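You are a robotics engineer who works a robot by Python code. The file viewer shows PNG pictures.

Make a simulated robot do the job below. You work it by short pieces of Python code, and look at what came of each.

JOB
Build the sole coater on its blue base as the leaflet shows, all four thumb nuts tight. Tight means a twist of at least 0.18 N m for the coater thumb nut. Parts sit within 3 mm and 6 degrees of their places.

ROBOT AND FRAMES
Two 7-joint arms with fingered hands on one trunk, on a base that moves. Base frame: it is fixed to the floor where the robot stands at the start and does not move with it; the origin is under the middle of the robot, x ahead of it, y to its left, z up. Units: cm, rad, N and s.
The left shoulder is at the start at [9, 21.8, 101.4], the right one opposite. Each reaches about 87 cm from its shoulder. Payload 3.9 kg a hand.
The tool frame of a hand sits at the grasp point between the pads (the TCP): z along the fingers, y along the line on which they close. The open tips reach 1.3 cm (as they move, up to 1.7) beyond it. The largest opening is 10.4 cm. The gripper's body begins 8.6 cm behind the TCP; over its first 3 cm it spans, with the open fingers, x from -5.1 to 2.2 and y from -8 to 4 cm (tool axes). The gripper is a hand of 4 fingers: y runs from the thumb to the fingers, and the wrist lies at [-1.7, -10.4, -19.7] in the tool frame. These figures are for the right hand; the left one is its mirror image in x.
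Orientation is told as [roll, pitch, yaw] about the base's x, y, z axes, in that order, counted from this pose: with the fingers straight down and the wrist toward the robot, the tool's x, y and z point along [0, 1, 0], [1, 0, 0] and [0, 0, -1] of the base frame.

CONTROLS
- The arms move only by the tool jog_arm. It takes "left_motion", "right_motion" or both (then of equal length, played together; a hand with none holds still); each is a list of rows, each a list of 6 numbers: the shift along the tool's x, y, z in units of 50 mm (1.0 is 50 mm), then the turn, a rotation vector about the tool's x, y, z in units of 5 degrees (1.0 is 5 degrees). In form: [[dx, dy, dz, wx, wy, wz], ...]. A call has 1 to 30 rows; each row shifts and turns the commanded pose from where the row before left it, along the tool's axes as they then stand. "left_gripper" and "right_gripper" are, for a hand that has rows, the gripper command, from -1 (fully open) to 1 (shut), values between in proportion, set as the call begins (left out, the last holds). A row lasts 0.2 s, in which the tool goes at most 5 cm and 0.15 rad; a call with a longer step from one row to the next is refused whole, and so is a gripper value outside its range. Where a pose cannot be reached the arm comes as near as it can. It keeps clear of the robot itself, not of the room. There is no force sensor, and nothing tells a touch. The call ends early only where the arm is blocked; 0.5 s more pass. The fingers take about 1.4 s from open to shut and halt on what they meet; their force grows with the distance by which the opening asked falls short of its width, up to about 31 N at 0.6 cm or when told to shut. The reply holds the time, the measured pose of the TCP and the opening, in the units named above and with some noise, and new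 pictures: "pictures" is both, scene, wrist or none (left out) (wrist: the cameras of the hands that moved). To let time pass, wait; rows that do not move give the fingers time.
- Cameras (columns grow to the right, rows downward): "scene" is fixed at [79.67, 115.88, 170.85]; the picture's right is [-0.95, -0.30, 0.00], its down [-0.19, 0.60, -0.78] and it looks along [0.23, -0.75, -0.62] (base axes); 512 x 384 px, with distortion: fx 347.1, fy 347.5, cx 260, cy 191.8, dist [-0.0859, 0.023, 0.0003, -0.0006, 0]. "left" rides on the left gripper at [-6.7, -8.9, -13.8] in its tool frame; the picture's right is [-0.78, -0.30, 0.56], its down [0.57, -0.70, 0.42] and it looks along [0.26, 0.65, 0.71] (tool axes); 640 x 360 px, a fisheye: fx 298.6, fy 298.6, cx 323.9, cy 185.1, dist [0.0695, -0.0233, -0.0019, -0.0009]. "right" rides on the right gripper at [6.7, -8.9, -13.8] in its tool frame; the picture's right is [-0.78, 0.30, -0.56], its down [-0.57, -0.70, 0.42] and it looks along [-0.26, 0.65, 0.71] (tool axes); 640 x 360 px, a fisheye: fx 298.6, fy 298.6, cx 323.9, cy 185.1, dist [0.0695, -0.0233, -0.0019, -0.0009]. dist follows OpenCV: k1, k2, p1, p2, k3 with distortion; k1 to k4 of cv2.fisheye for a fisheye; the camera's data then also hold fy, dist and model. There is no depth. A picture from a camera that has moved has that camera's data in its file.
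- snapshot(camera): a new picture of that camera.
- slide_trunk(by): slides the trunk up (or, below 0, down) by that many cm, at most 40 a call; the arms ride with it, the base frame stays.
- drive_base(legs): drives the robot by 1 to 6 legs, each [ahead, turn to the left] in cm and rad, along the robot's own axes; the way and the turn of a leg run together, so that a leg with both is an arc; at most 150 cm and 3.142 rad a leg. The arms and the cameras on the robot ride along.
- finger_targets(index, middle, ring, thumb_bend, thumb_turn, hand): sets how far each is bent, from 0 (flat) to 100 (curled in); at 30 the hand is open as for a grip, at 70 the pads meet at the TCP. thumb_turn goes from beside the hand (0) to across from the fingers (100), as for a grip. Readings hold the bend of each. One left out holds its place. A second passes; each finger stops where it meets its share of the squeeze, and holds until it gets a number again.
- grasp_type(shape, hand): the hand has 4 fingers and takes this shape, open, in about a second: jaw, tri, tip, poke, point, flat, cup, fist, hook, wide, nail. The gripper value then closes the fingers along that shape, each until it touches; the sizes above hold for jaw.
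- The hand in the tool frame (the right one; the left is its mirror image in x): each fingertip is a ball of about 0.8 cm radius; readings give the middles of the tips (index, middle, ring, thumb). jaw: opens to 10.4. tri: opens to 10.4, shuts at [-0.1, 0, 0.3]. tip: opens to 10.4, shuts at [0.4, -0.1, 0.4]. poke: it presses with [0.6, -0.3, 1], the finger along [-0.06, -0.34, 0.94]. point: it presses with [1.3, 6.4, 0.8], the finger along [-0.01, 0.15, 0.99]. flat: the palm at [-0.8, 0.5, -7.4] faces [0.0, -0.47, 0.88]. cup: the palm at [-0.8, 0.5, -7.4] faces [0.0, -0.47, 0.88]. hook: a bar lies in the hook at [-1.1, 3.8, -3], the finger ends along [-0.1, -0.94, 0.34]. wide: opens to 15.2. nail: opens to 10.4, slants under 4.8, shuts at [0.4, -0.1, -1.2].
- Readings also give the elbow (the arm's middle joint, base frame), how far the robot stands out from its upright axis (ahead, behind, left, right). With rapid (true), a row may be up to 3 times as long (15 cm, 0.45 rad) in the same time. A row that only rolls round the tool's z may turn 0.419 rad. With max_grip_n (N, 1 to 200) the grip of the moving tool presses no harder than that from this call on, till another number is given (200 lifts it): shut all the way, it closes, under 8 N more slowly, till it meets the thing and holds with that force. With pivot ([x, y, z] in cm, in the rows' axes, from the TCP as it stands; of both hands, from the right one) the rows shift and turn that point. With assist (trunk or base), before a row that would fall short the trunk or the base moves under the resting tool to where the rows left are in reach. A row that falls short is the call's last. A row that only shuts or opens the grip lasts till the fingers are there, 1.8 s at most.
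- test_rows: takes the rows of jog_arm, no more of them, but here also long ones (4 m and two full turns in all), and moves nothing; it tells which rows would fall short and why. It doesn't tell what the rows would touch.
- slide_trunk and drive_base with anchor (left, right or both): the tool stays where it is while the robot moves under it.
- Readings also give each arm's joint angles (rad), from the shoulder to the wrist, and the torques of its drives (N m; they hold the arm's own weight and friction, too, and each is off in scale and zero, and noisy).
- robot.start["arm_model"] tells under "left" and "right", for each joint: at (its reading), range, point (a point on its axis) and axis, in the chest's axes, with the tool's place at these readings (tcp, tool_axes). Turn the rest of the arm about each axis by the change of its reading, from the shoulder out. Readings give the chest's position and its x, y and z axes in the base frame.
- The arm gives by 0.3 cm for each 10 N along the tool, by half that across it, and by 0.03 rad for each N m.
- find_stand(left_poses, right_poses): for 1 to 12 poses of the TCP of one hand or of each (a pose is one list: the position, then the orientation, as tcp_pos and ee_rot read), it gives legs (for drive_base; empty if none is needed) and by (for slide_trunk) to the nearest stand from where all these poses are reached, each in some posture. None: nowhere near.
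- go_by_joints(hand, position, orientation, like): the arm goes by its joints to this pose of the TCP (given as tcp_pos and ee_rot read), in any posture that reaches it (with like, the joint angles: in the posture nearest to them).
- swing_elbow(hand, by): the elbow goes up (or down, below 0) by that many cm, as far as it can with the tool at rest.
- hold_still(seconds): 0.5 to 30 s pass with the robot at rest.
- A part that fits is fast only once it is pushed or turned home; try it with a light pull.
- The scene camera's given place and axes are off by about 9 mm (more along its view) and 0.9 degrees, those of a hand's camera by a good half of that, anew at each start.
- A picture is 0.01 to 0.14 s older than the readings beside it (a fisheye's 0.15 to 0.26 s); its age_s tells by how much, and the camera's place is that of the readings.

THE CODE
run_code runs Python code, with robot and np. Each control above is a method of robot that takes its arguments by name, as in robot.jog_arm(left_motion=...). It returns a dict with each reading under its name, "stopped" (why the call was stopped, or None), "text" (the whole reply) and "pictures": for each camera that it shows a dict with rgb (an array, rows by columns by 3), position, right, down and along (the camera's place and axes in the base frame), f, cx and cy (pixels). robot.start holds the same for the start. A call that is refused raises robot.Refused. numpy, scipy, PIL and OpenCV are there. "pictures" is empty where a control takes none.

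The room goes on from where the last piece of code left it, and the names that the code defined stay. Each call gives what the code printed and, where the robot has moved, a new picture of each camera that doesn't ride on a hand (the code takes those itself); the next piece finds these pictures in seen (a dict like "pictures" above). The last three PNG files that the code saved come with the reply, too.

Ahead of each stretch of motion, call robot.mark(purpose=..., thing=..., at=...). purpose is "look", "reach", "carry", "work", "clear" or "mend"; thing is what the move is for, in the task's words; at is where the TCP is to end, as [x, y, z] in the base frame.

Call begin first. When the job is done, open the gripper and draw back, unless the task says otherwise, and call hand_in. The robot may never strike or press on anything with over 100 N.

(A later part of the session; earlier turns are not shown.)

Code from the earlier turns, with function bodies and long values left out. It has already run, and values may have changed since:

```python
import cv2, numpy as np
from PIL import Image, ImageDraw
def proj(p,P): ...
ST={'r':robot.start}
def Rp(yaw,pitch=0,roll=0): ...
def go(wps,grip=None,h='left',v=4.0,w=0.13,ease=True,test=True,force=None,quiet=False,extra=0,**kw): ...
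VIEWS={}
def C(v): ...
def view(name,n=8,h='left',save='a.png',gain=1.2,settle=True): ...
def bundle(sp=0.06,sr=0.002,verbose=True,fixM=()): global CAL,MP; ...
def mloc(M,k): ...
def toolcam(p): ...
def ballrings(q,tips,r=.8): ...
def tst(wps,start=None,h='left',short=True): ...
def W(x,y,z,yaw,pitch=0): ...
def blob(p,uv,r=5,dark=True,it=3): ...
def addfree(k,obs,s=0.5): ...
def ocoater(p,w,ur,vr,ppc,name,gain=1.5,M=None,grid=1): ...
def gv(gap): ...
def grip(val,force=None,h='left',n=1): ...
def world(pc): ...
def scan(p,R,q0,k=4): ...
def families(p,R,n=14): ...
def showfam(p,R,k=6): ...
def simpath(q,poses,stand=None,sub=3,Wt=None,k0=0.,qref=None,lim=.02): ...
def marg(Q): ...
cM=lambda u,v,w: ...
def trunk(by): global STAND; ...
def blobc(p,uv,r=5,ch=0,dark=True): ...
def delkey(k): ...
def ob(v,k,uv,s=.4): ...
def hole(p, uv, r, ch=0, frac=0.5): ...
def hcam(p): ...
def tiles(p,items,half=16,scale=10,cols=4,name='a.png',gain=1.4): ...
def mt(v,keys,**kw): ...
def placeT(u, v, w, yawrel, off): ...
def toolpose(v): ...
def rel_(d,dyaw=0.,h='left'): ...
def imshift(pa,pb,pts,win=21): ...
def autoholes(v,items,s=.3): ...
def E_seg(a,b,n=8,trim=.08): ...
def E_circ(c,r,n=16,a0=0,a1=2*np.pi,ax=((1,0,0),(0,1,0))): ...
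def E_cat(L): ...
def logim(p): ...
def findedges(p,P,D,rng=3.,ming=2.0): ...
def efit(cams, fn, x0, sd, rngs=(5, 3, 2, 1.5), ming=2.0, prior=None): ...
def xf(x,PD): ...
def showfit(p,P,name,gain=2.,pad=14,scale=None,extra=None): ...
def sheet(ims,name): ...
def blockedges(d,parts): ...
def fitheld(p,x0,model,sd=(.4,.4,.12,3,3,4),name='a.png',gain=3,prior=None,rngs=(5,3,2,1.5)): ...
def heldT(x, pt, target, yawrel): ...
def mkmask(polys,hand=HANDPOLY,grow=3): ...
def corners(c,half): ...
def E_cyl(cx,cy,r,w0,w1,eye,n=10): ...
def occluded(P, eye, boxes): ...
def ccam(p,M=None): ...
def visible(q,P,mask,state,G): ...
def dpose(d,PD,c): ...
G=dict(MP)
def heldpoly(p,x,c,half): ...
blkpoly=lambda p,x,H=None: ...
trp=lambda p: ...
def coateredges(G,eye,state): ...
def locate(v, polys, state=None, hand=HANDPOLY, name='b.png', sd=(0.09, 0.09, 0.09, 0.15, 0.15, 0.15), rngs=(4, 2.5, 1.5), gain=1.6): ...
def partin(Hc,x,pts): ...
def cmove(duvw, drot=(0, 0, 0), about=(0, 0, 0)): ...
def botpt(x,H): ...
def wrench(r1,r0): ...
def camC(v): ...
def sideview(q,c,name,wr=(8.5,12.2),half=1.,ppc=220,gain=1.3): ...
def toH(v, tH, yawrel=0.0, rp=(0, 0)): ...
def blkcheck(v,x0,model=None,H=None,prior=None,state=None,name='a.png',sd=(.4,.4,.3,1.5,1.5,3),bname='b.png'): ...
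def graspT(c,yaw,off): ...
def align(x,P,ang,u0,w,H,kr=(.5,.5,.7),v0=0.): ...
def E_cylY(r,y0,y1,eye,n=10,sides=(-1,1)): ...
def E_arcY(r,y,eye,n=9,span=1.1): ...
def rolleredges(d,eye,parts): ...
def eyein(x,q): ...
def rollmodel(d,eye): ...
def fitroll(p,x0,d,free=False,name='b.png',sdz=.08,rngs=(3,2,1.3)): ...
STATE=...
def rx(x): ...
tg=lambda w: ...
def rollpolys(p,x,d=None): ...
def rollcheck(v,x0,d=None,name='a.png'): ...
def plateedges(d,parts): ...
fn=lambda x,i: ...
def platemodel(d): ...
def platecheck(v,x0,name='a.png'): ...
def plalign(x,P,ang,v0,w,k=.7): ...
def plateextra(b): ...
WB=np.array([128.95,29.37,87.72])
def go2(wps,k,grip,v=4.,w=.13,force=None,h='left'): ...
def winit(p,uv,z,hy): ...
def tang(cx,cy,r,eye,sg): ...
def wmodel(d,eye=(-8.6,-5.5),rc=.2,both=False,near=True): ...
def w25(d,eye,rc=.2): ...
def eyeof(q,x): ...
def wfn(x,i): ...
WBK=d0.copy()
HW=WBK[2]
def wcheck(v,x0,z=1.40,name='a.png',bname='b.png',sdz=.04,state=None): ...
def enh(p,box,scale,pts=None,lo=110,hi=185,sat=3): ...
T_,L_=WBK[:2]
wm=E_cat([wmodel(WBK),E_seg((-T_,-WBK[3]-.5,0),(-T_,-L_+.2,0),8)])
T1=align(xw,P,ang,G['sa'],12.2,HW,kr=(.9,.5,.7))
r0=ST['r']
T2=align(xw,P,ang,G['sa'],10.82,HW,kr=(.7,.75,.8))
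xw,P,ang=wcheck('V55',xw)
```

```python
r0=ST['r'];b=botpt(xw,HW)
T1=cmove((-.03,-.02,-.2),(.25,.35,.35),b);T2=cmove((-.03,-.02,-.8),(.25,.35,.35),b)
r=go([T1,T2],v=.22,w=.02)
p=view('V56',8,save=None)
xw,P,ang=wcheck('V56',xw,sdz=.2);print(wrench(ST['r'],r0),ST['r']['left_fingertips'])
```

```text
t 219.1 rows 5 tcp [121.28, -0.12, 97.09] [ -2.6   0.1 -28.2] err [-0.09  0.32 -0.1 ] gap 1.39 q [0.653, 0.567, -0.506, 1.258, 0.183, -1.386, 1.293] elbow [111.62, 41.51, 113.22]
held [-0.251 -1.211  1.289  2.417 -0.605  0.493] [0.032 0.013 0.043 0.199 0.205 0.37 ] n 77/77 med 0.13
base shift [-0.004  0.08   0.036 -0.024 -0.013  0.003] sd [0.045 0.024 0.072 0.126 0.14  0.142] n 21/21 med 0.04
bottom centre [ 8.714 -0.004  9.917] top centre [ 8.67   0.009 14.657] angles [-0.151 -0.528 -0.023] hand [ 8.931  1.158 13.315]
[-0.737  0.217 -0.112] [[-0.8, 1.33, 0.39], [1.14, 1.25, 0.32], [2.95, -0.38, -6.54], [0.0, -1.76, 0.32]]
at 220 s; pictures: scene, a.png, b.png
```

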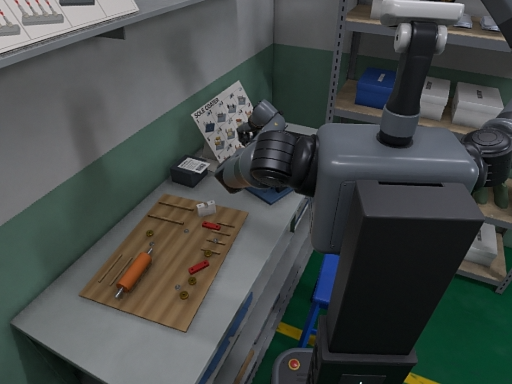

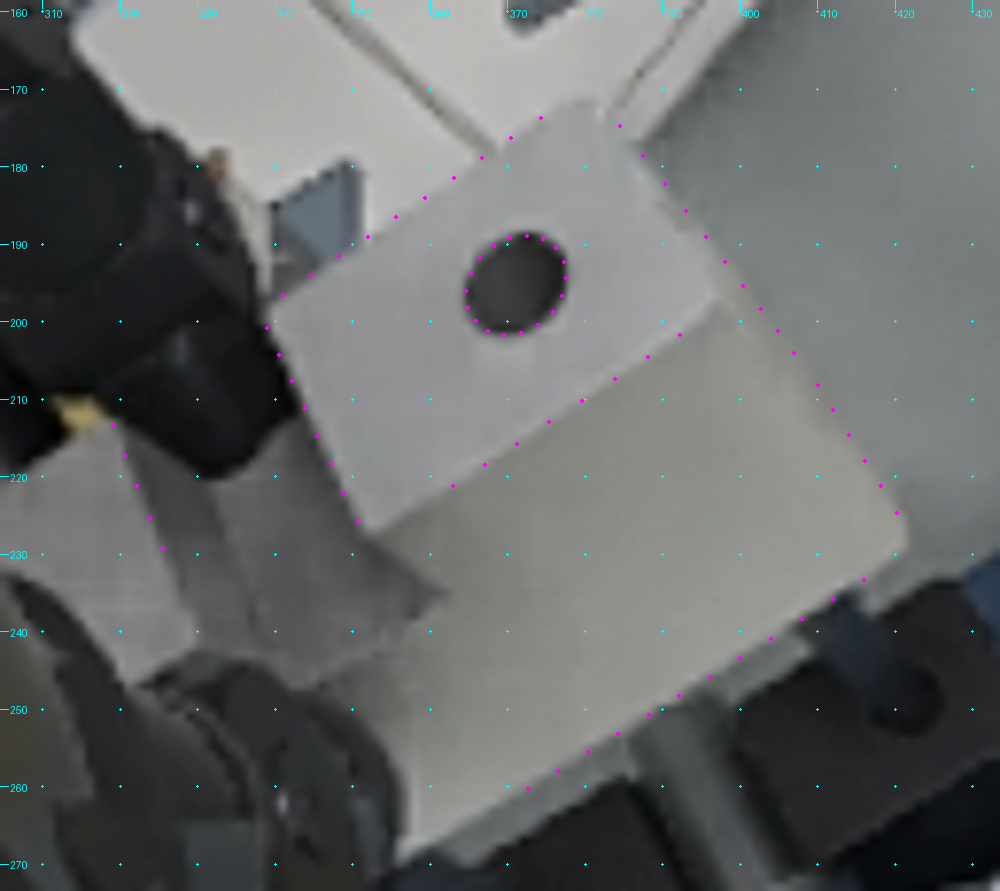

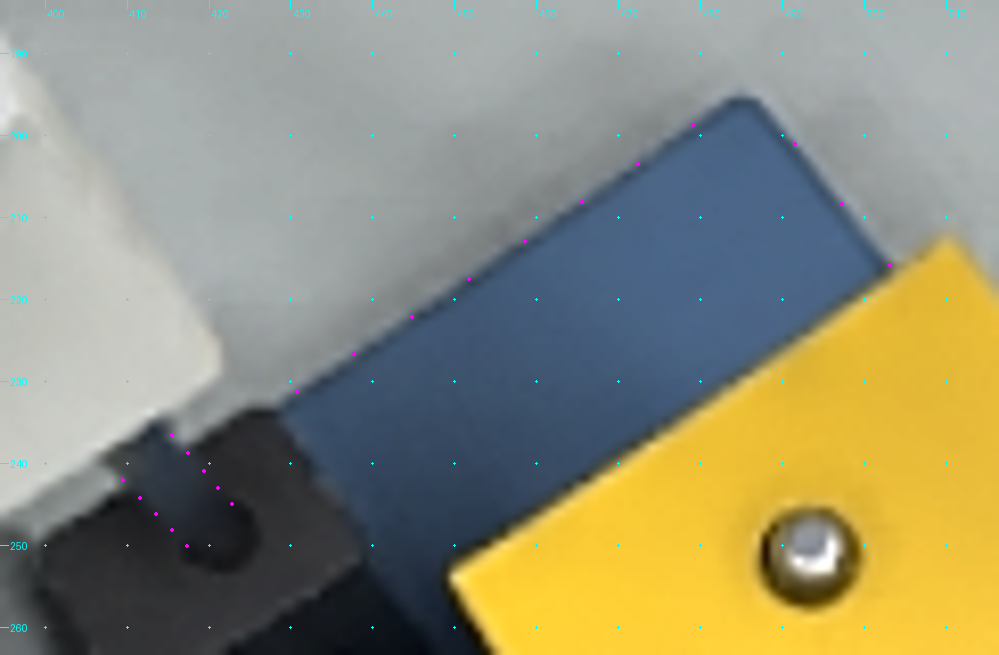

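```python
r0=ST['r']
r=go([cmove((-.02,0,-5.45))],v=1.1)
print(wrench(ST['r'],r0))
p=view('V57',6,save='c.png')
xw_,P,ang=wcheck('V57',xw,sdz=.2,bname=None)
```

```text
t 221.2 rows 6 tcp [121.25, -0.29, 91.65] [ -2.6   0.1 -28.2] err [-0.1   0.14 -0.09] gap 1.39 q [0.634, 0.518, -0.546, 1.131, 0.141, -1.258, 1.335] elbow [110.31, 41.72, 112.34]
[-0.162 -1.76  -2.066]
held [-0.244 -1.211  1.256  2.624 -0.53   0.181] [0.036 0.015 0.048 0.209 0.216 0.421] n 72/77 med 0.16
base shift [ 0.008 -0.01   0.007 -0.014 -0.004  0.015] sd [0.049 0.04  0.079 0.143 0.146 0.143] n 9/9 med 0.03
bottom centre [ 8.731 -0.041  4.46 ] top centre [ 8.694 -0.046  9.2  ] angles [ 0.057 -0.45  -0.284] hand [8.946 1.106 7.891]
at 222 s; pictures: scene, c.png, a.png
```

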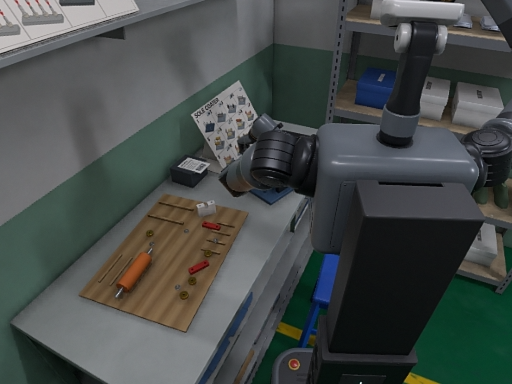

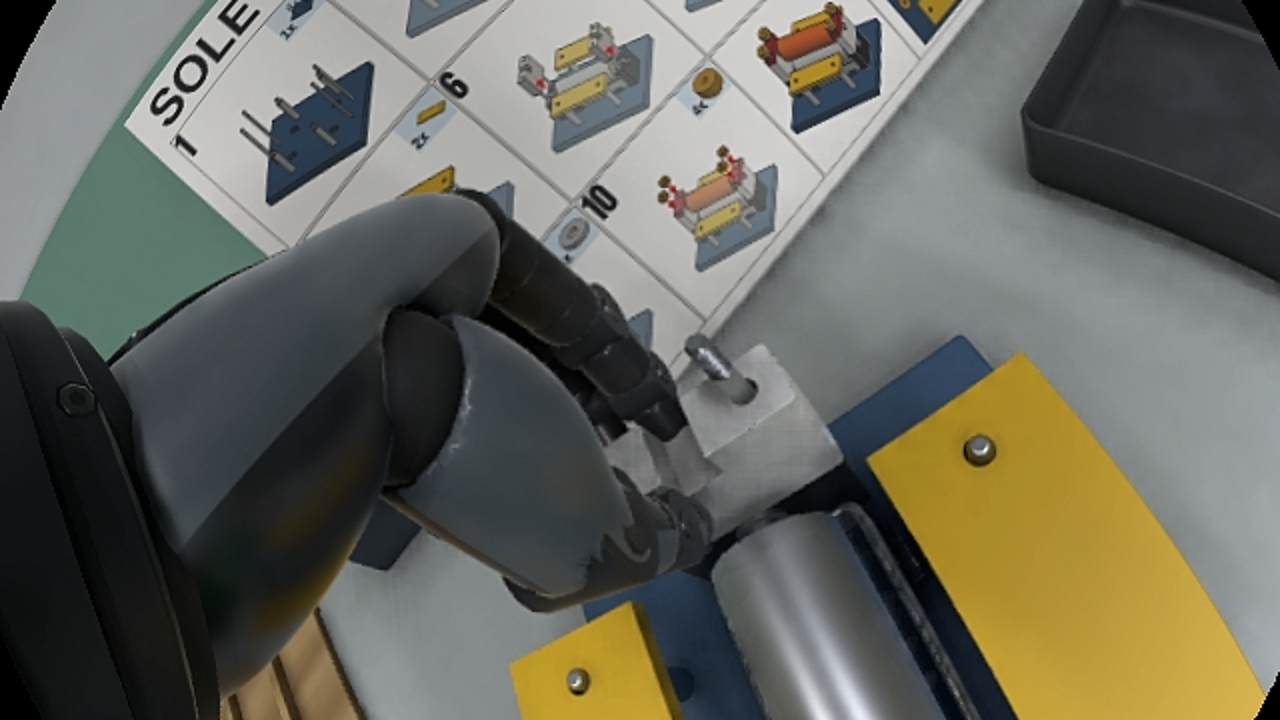

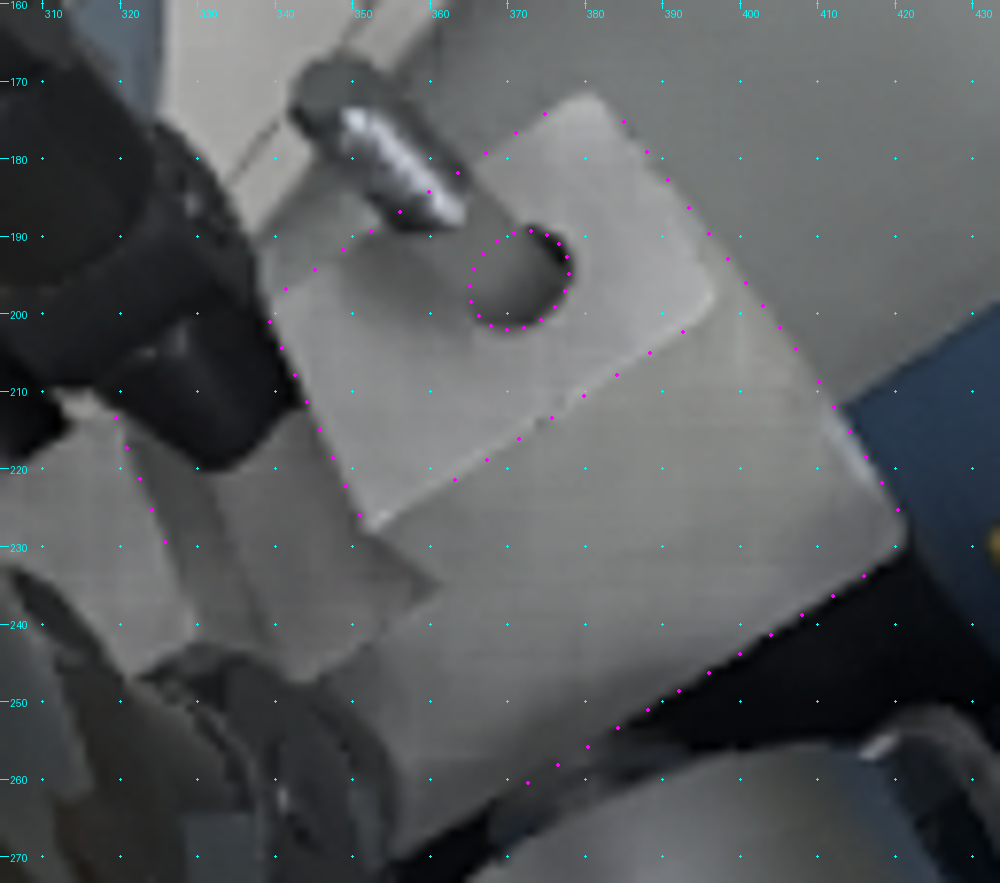

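```python
robot.mark(purpose='clear',thing='first white block',at=[121.3,-0.3,98.5])
r=grip(gv(3.7))
p=view('V58',4,save='c.png',settle=False)
STATE['boxes'].append(((G['sa'],0,6.85),(1.1,3.5,2.45)));STATE[('stud',1)]=9.3
Tg=graspT(WB,-47.3,(-.2,-.8,1.45))
wps=[rel_((0,0,6.8)),(np.array([124,12,98.3]),Rp(-35)),(Tg[0]+[0,0,6.5],Tg[1]),(Tg[0]+[0,0,4],Tg[1])]
print(tst(wps+[Tg]))
robot.mark(purpose='reach',thing='second white block',at=list(Tg[0].round(1)))
r=go(wps,v=4)
p=view('V59',6)
q=C('V59');xb=np.r_[WB,-47.3]
x,s_,info=efit([q],lambda x,i:xf(np.r_[x[:3],0,0,x[3]],wmodel(WBK,eyeof(q,xb),both=True)),xb,[.3,.3,.03,2],rngs=(4,2.5,1.3));print(x,s_,info,toolpose('V59')[0])
showfit(q,xf(np.r_[x[:3],0,0,x[3]],wmodel(WBK,eyeof(q,xb),both=True))[0],'b.png',1.2)
```

```text
t 223.3 gap 3.75 tips [[-0.91, 2.61, 0.4], [1.09, 2.64, 0.45], [3.04, -0.7, -5.38], [0.09, -2.77, 0.28]] bend [56.0, 56.0, 95.0, 56.0, 100.0] tcp [121.25, -0.33, 91.62] None
ok
t 226.2 rows 12 tcp [129.84, 29.95, 90.14] [  0.1  -0.2 -47.6] err [ 0.17  0.18 -0.13] gap 3.74 q [-0.442, 0.92, -0.012, 1.984, 0.342, -0.941, 0.902] elbow [114.97, 72.18, 114.75]
[128.94   29.27   87.686 -47.905] [0.014 0.008 0.024 0.173] n 95/95 med 0.14 [129.764  29.74   90.251]
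at 227 s; pictures: scene, c.png, a.png, b.png
```

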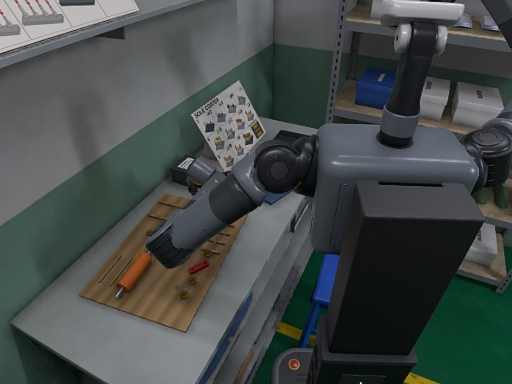

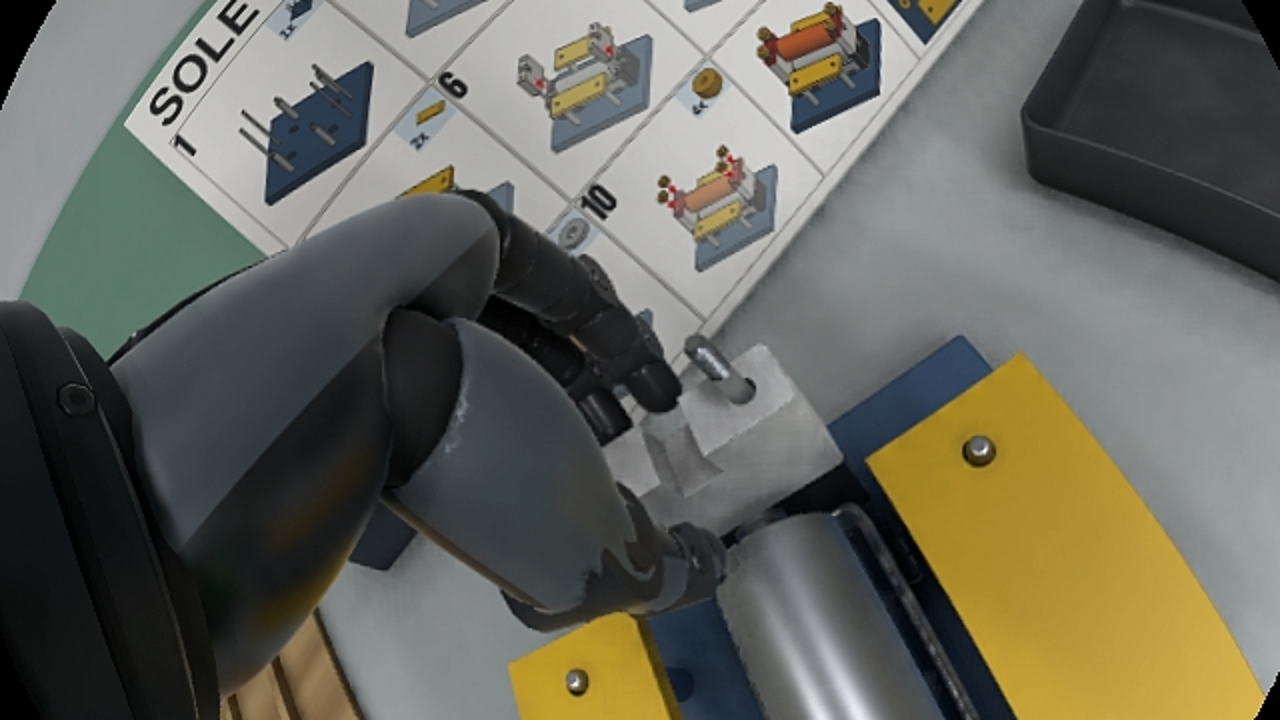

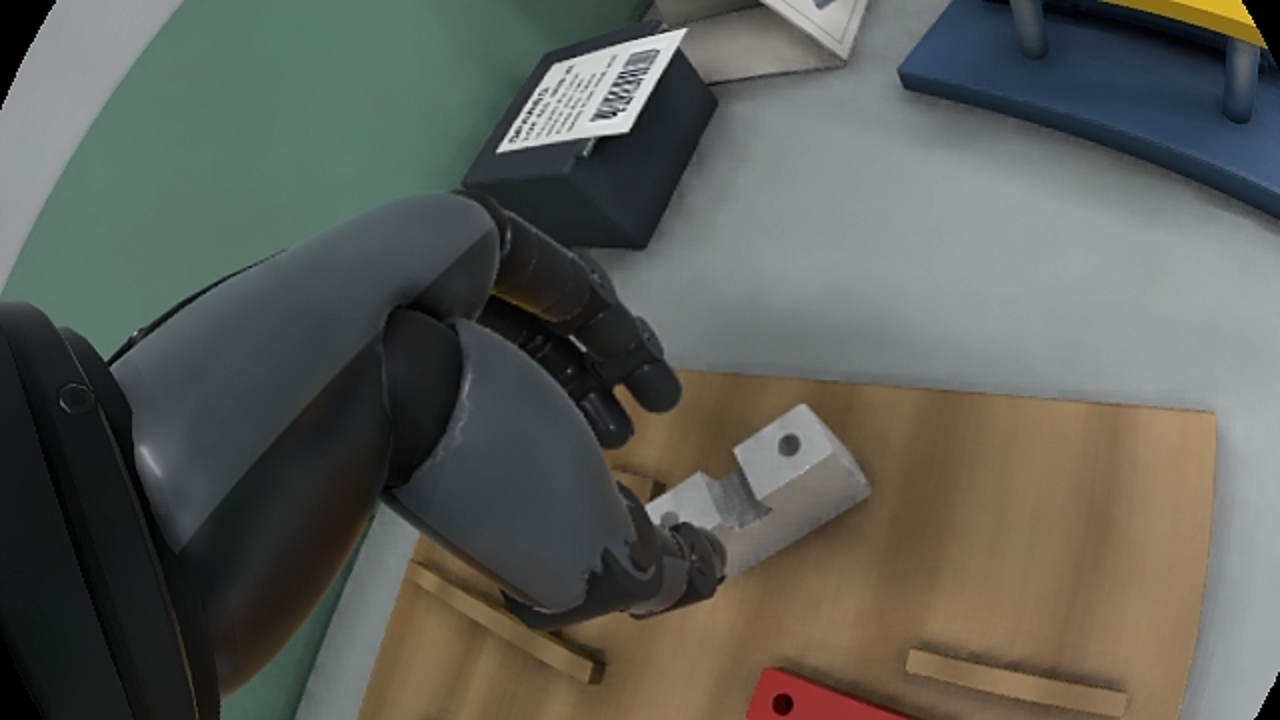

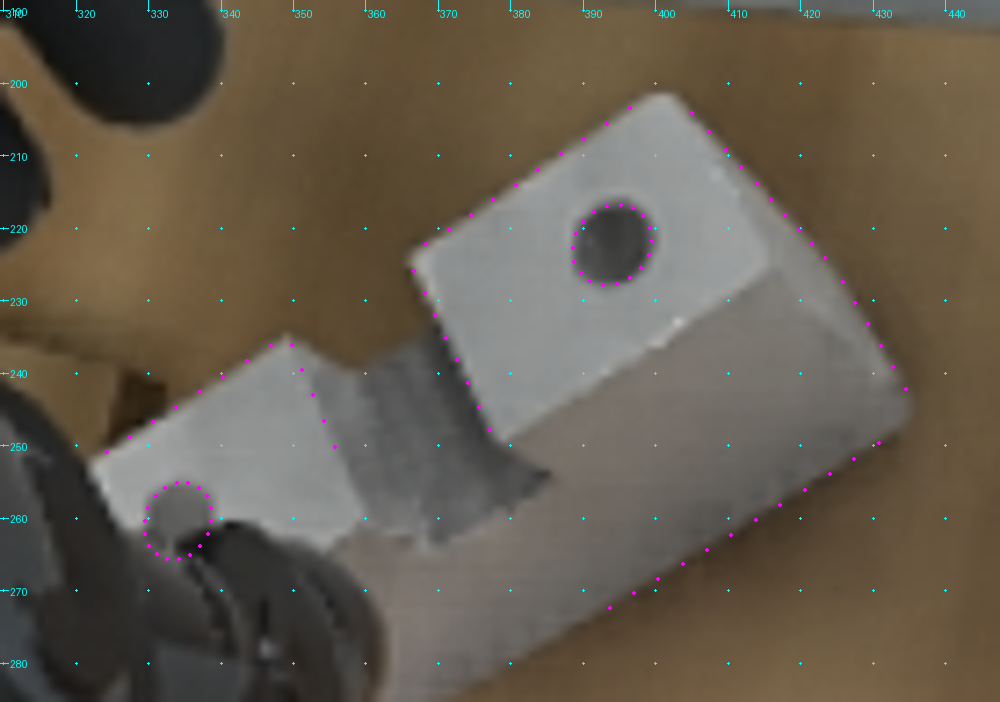

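```python
r=go([rel_((0,0,-3.9),-.2)],v=1.6)
r=grip(1,force=18)
p=view('V60',8,save=None)
t,R=toolpose('V60');zt=87.72-t[2];print(zt)
x0=np.r_[-.3,-.9,zt,0,0,0]
xw=fitheld(p,x0,wm,name='a.png',sd=(.4,.4,.04,1.5,1.5,3),gain=1.2,rngs=(5,3,1.5,1.2))
T=heldT(xw,(0,0,-HW),cM(-G['sa'],0,12.8),0)
wps=[rel_((0,0,4)),W(117,21,98.5,-36),(T[0]+[1.5,3,1.6],T[1]),(T[0]+[0,0,1.4],T[1]),T]
print(T[0],tst(wps))
```

```text
t 227.8 rows 4 tcp [129.63, 29.86, 86.23] [  0.   -0.2 -47.6] err [-0.04  0.09 -0.14] gap 3.74 q [-0.407, 0.873, -0.087, 1.885, 0.269, -0.864, 0.922] elbow [114.09, 71.55, 113.23]
t 229.3 gap 1.59 tips [[-0.88, 1.56, 0.39], [1.12, 1.46, 0.45], [3.04, -0.7, -5.38], [-0.02, -1.81, 0.29]] bend [65.0, 65.0, 95.0, 63.0, 100.0] tcp [129.66, 29.85, 86.23] None
1.4304800934281445
held [ 0.015 -0.873  1.409  0.068  1.308  0.828] [0.027 0.01  0.029 0.173 0.203 0.385] n 77/77 med 0.09
[105.562   7.683  99.914] ok
at 230 s; pictures: scene, a.png
```

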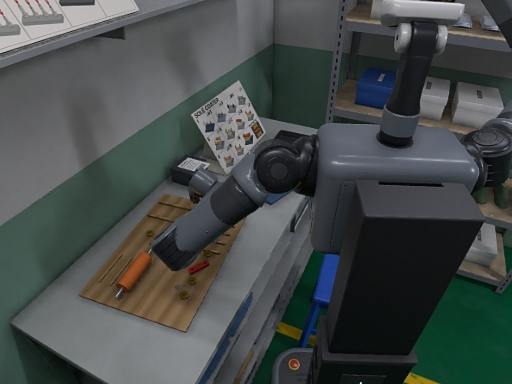

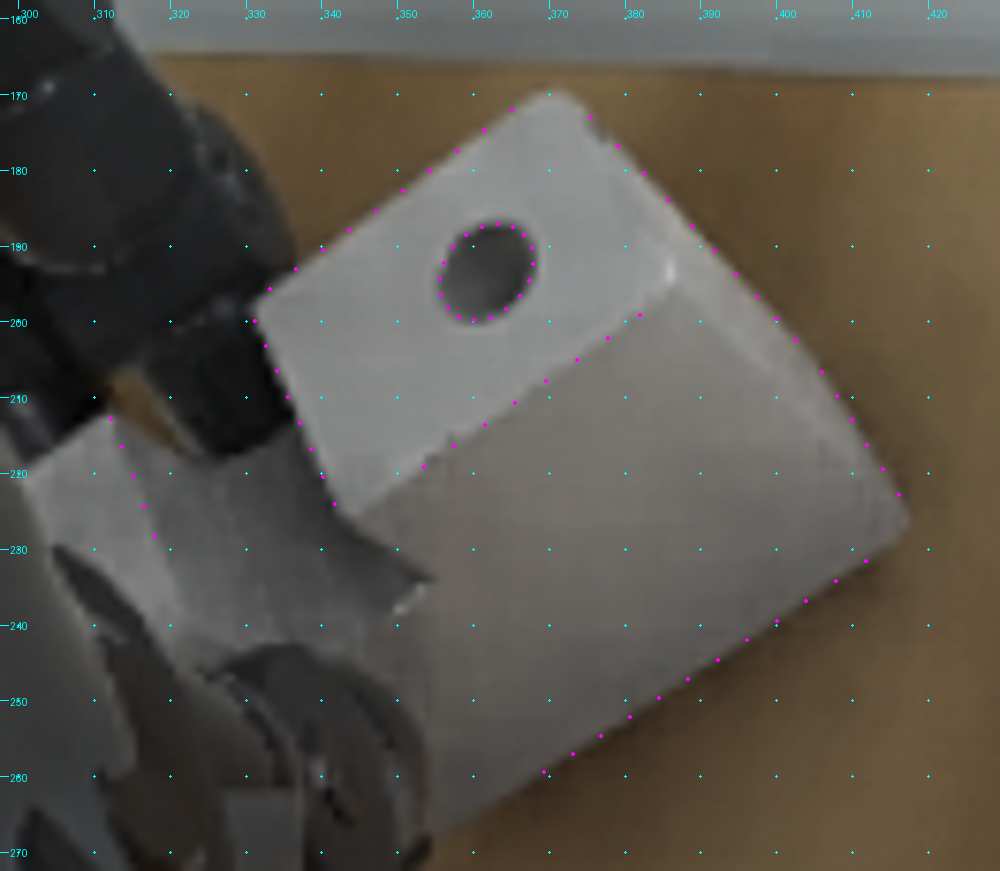

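```python
robot.mark(purpose='carry',thing='second white block',at=list((T[0]-[0,0,8.3]).round(1)))
r=go(wps,v=4)
p=view('V61',8,save='c.png')
xw,P,ang=wcheck('V61',xw)
```

```text
t 232.9 rows 12 tcp [105.53, 7.96, 99.82] [ -0.3  -1.3 -28.9] err [-0.03  0.28 -0.09] gap 1.48 q [0.475, 0.483, -0.63, 1.791, 0.003, -1.822, 1.468] elbow [109.16, 45.41, 108.8]
held [ 0.014 -0.878  1.389  0.141  1.336  0.83 ] [0.025 0.011 0.029 0.176 0.211 0.404] n 77/77 med 0.14
base shift [-0.01   0.04   0.052 -0.128 -0.037  0.034] sd [0.038 0.025 0.054 0.1   0.125 0.127] n 41/41 med 0.22
bottom centre [-8.826  0.118 12.67 ] top centre [-8.816  0.114 17.41 ] angles [ 0.054  0.113 -0.249] hand [-8.784  0.99  16.02 ]
at 233 s; pictures: scene, c.png, a.png, b.png
```

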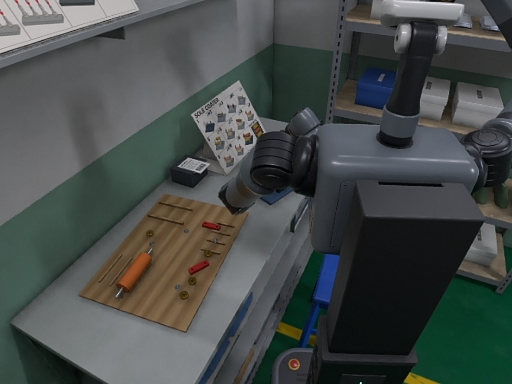

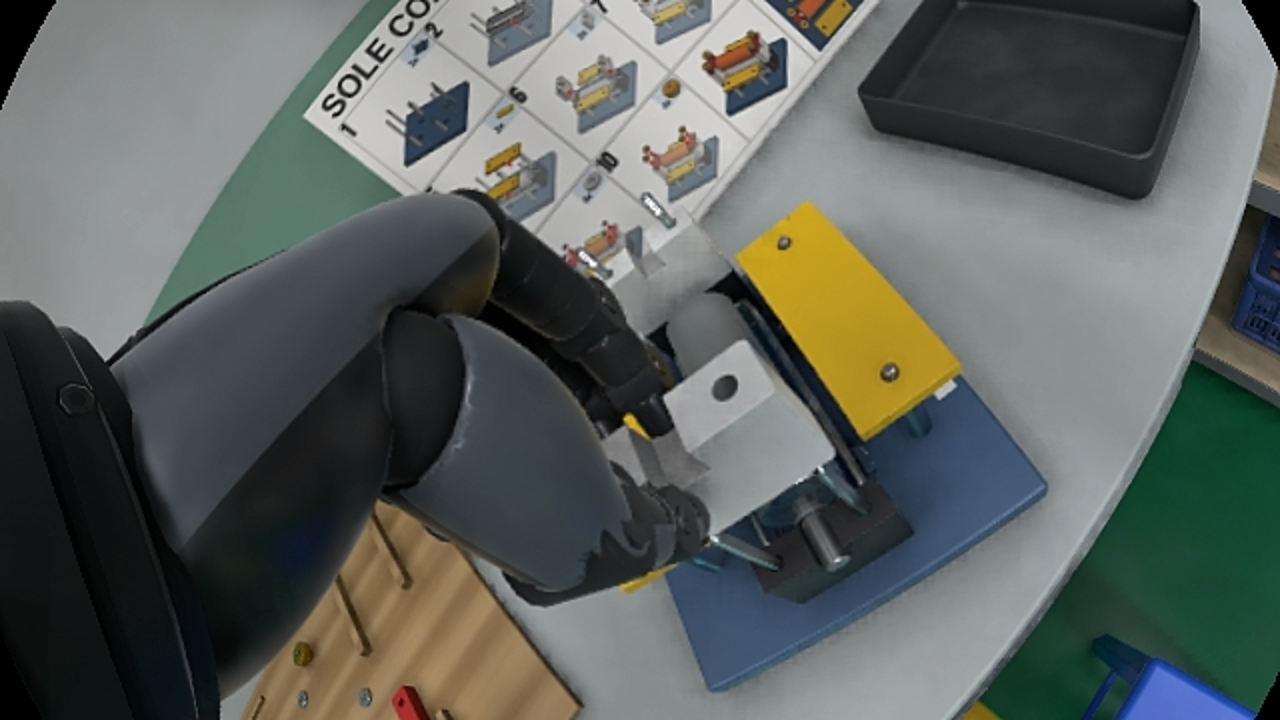

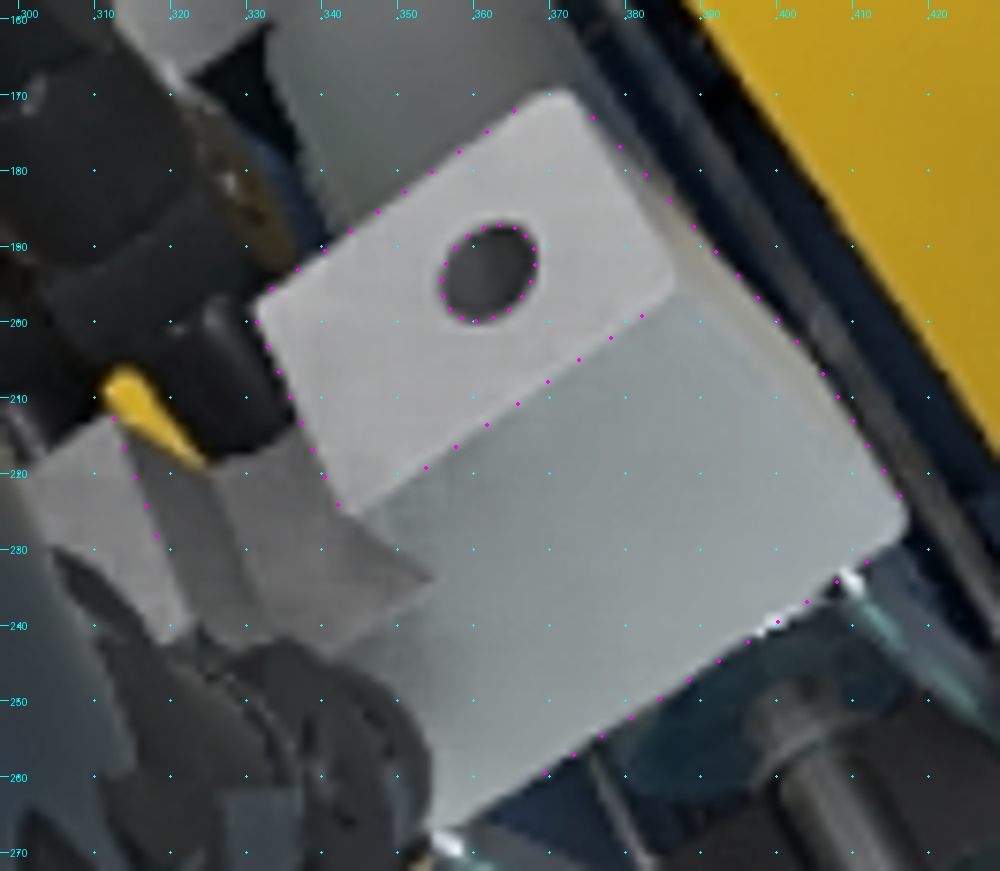

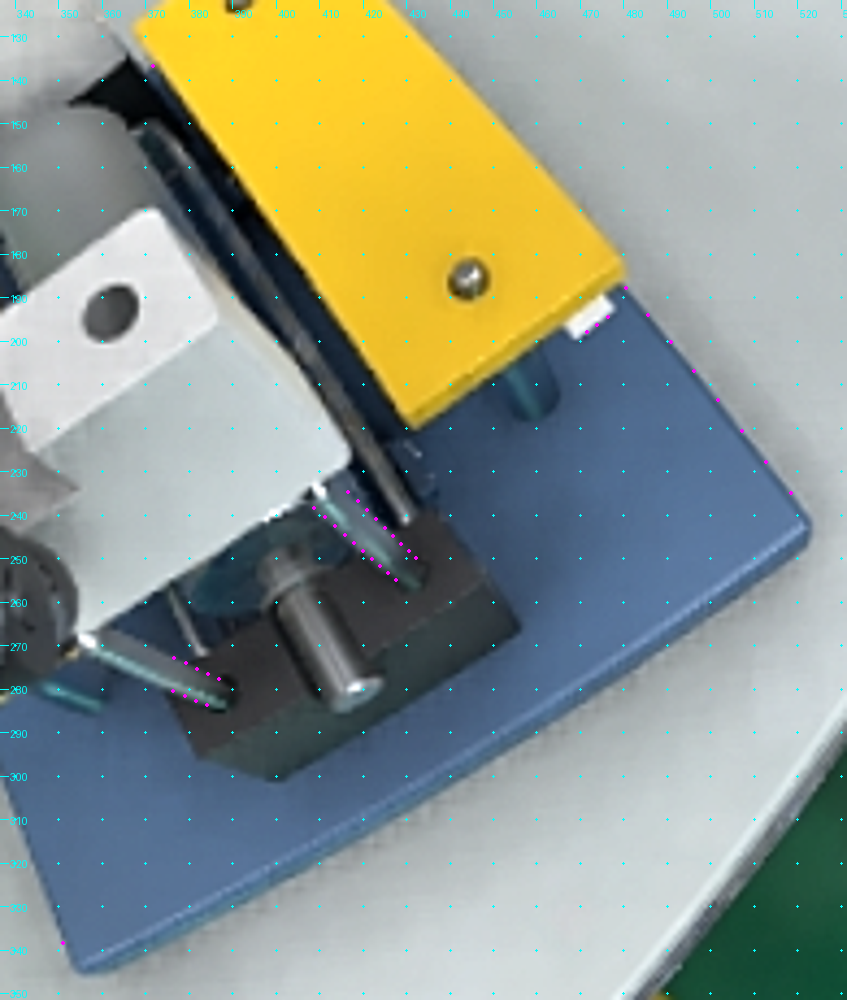

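```python
r0=ST['r']
T1=align(xw,P,ang,-G['sa'],12.2,HW);T2=align(xw,P,ang,-G['sa'],10.88,HW)
r=go([T1,T2],v=.35)
p=view('V62',8,save=None)
xw,P,ang=wcheck('V62',xw);print(wrench(ST['r'],r0))
```

```text
t 235.0 rows 7 tcp [105.67, 7.79, 97.98] [ -0.3  -1.2 -28.9] err [ 0.04  0.28 -0.14] gap 1.48 q [0.459, 0.478, -0.644, 1.759, -0.009, -1.78, 1.484] elbow [109.21, 45.95, 108.28]
held [ 0.013 -0.88   1.389  0.196  1.237  0.878] [0.025 0.011 0.029 0.179 0.194 0.385] n 77/77 med 0.11
base shift [ 0.038 -0.002  0.034 -0.093 -0.079  0.024] sd [0.045 0.025 0.061 0.112 0.137 0.135] n 27/27 med 0.11
bottom centre [-8.68   0.065 10.909] top centre [-8.673  0.062 15.649] angles [ 0.039  0.076 -0.248] hand [-8.641  0.937 14.259]
[-0.727 -0.495 -0.187]
at 236 s; pictures: scene, a.png, b.png
```

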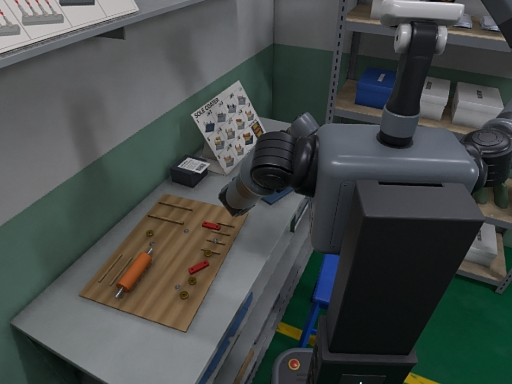

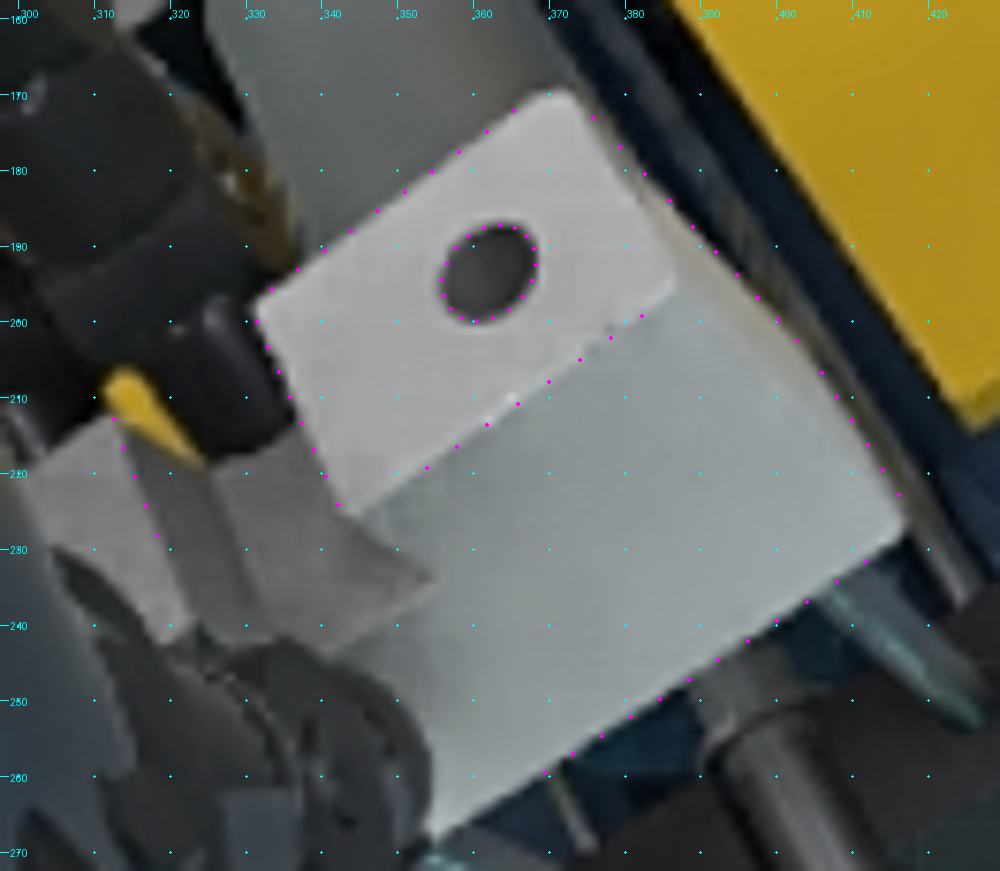

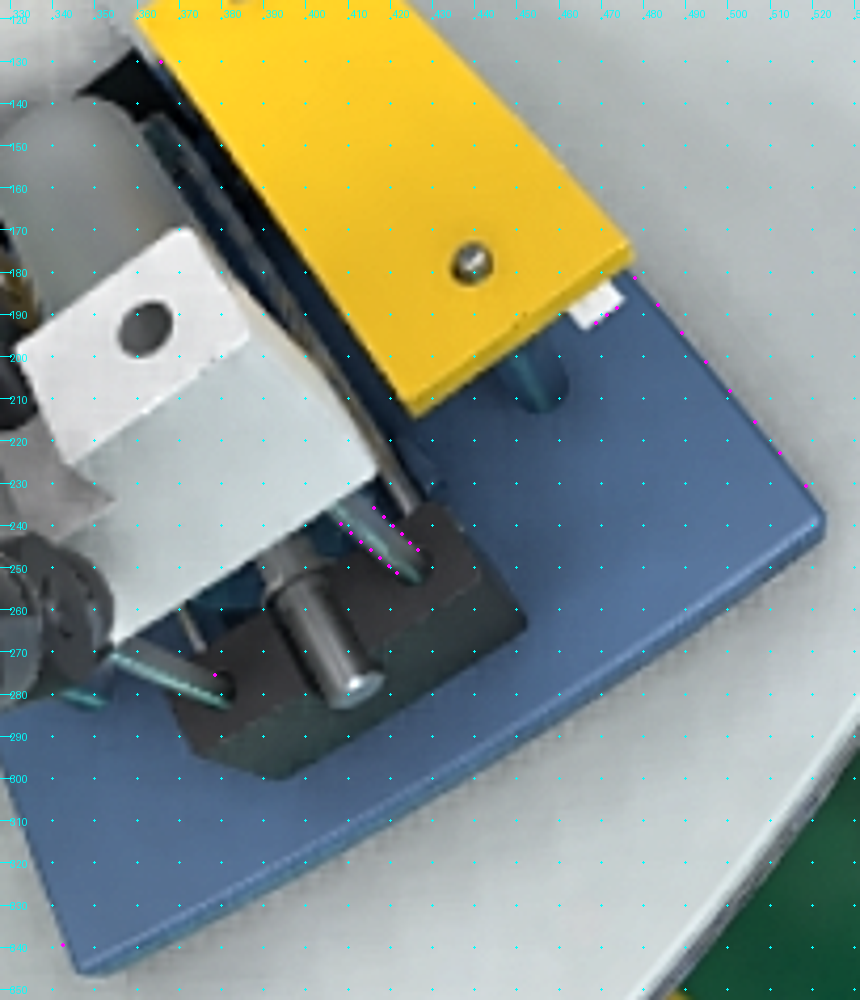

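```python
r0=ST['r'];b=botpt(xw,HW)
T1=cmove((0,-.06,-.2),(0,0,.15),b);T2=cmove((0,-.06,-.85),(0,0,.15),b)
r=go([T1,T2],v=.22,w=.02)
p=view('V63',6,save=None)
xw,P,ang=wcheck('V63',xw,sdz=.2,bname=None);print(wrench(ST['r'],r0),ST['r']['left_fingertips'])
```

```text
t 236.8 rows 5 tcp [105.43, 7.75, 97.29] [ -0.1  -1.  -28.4] err [-0.17  0.29  0.02] gap 1.42 q [0.454, 0.469, -0.653, 1.738, -0.019, -1.766, 1.497] elbow [108.71, 46.06, 107.99]
held [-0.036 -0.901  1.357  1.196  0.271  1.026] [0.034 0.013 0.042 0.193 0.22  0.398] n 77/77 med 0.09
base shift [-0.075 -0.021  0.067 -0.132  0.041 -0.013] sd [0.047 0.025 0.052 0.107 0.129 0.138] n 23/23 med 0.17
bottom centre [-8.689  0.028 10.09 ] top centre [-8.759 -0.064 14.829] angles [ 1.102 -0.852  0.404] hand [-8.686  0.834 13.472]
[-0.435 -0.164  0.023] [[-0.79, 1.4, 0.38], [1.11, 1.36, 0.29], [3.01, -0.51, -6.45], [0.01, -1.72, 0.35]]
at 237 s; pictures: scene, a.png
```

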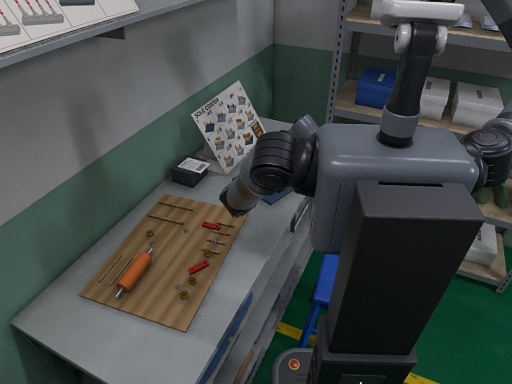

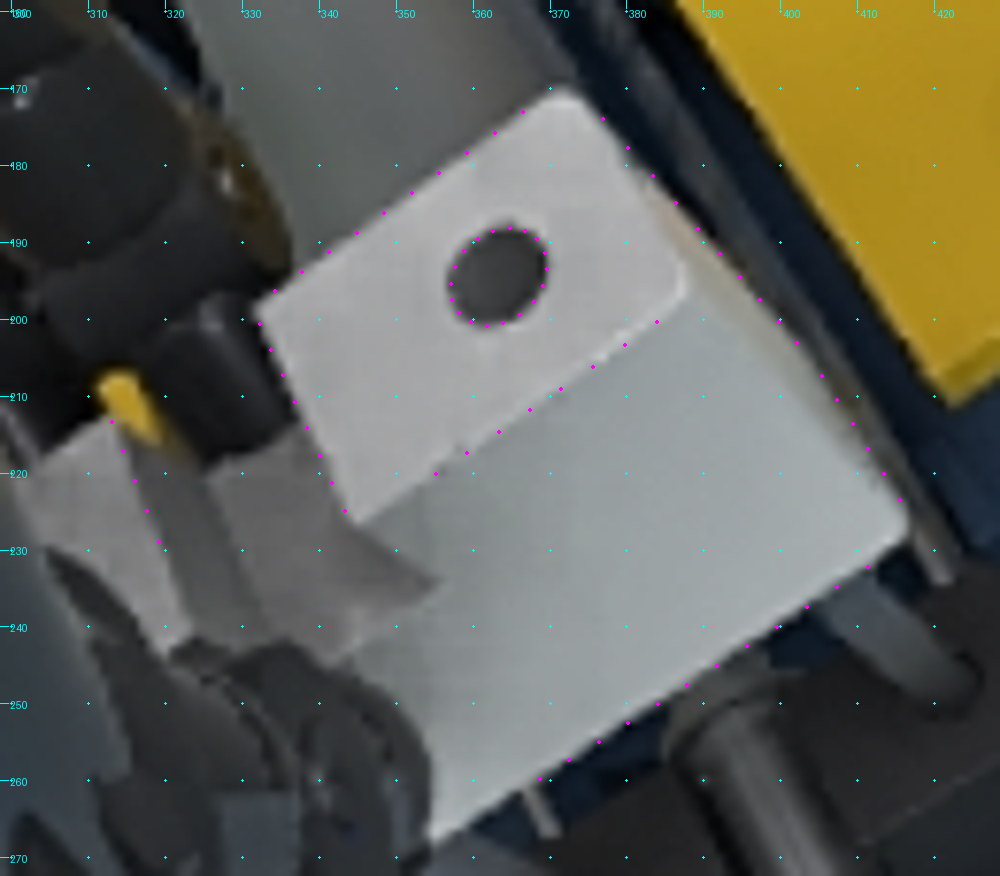

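```python
r0=ST['r'];b=botpt(xw,HW)
r=go([cmove((.0,-.02,-1.5),(-.7,.5,-.2),b),cmove((.0,-.02,-5.58),(-.7,.5,-.2),b)],v=1.1)
print(wrench(ST['r'],r0))
robot.mark(purpose='clear',thing='second white block',at=[105.5,7.7,98.5])
r=grip(gv(3.7))
p=view('V64',6,save='c.png')
xw_,P,ang=wcheck('V64',xw,sdz=.2,bname=None)
```

```text
t 239.0 rows 7 tcp [105.61, 7.87, 91.54] [ -0.7  -1.3 -28.4] err [-0.03  0.4  -0.14] gap 1.42 q [0.405, 0.463, -0.707, 1.639, -0.054, -1.627, 1.567] elbow [108.41, 47.51, 107.46]
[-1.39   2.628  0.153]
t 240.5 gap 3.58 tips [[-0.89, 2.55, 0.37], [1.1, 2.65, 0.33], [2.98, -0.62, -5.46], [0.14, -2.69, 0.28]] bend [56.0, 56.0, 96.0, 57.0, 100.0] tcp [105.59, 7.86, 91.53] None
held [-0.058 -0.885  1.395  0.93   0.772  0.652] [0.033 0.015 0.044 0.208 0.208 0.388] n 75/77 med 0.13
base shift [-0.051  0.113 -0.029  0.065  0.003  0.023] sd [0.053 0.031 0.072 0.143 0.134 0.127] n 17/17 med 0.07
bottom centre [-8.722  0.036  4.453] top centre [-8.757  0.032  9.193] angles [ 0.047 -0.42   0.034] hand [-8.661  0.895  7.786]
at 241 s; pictures: scene, c.png, a.png
```

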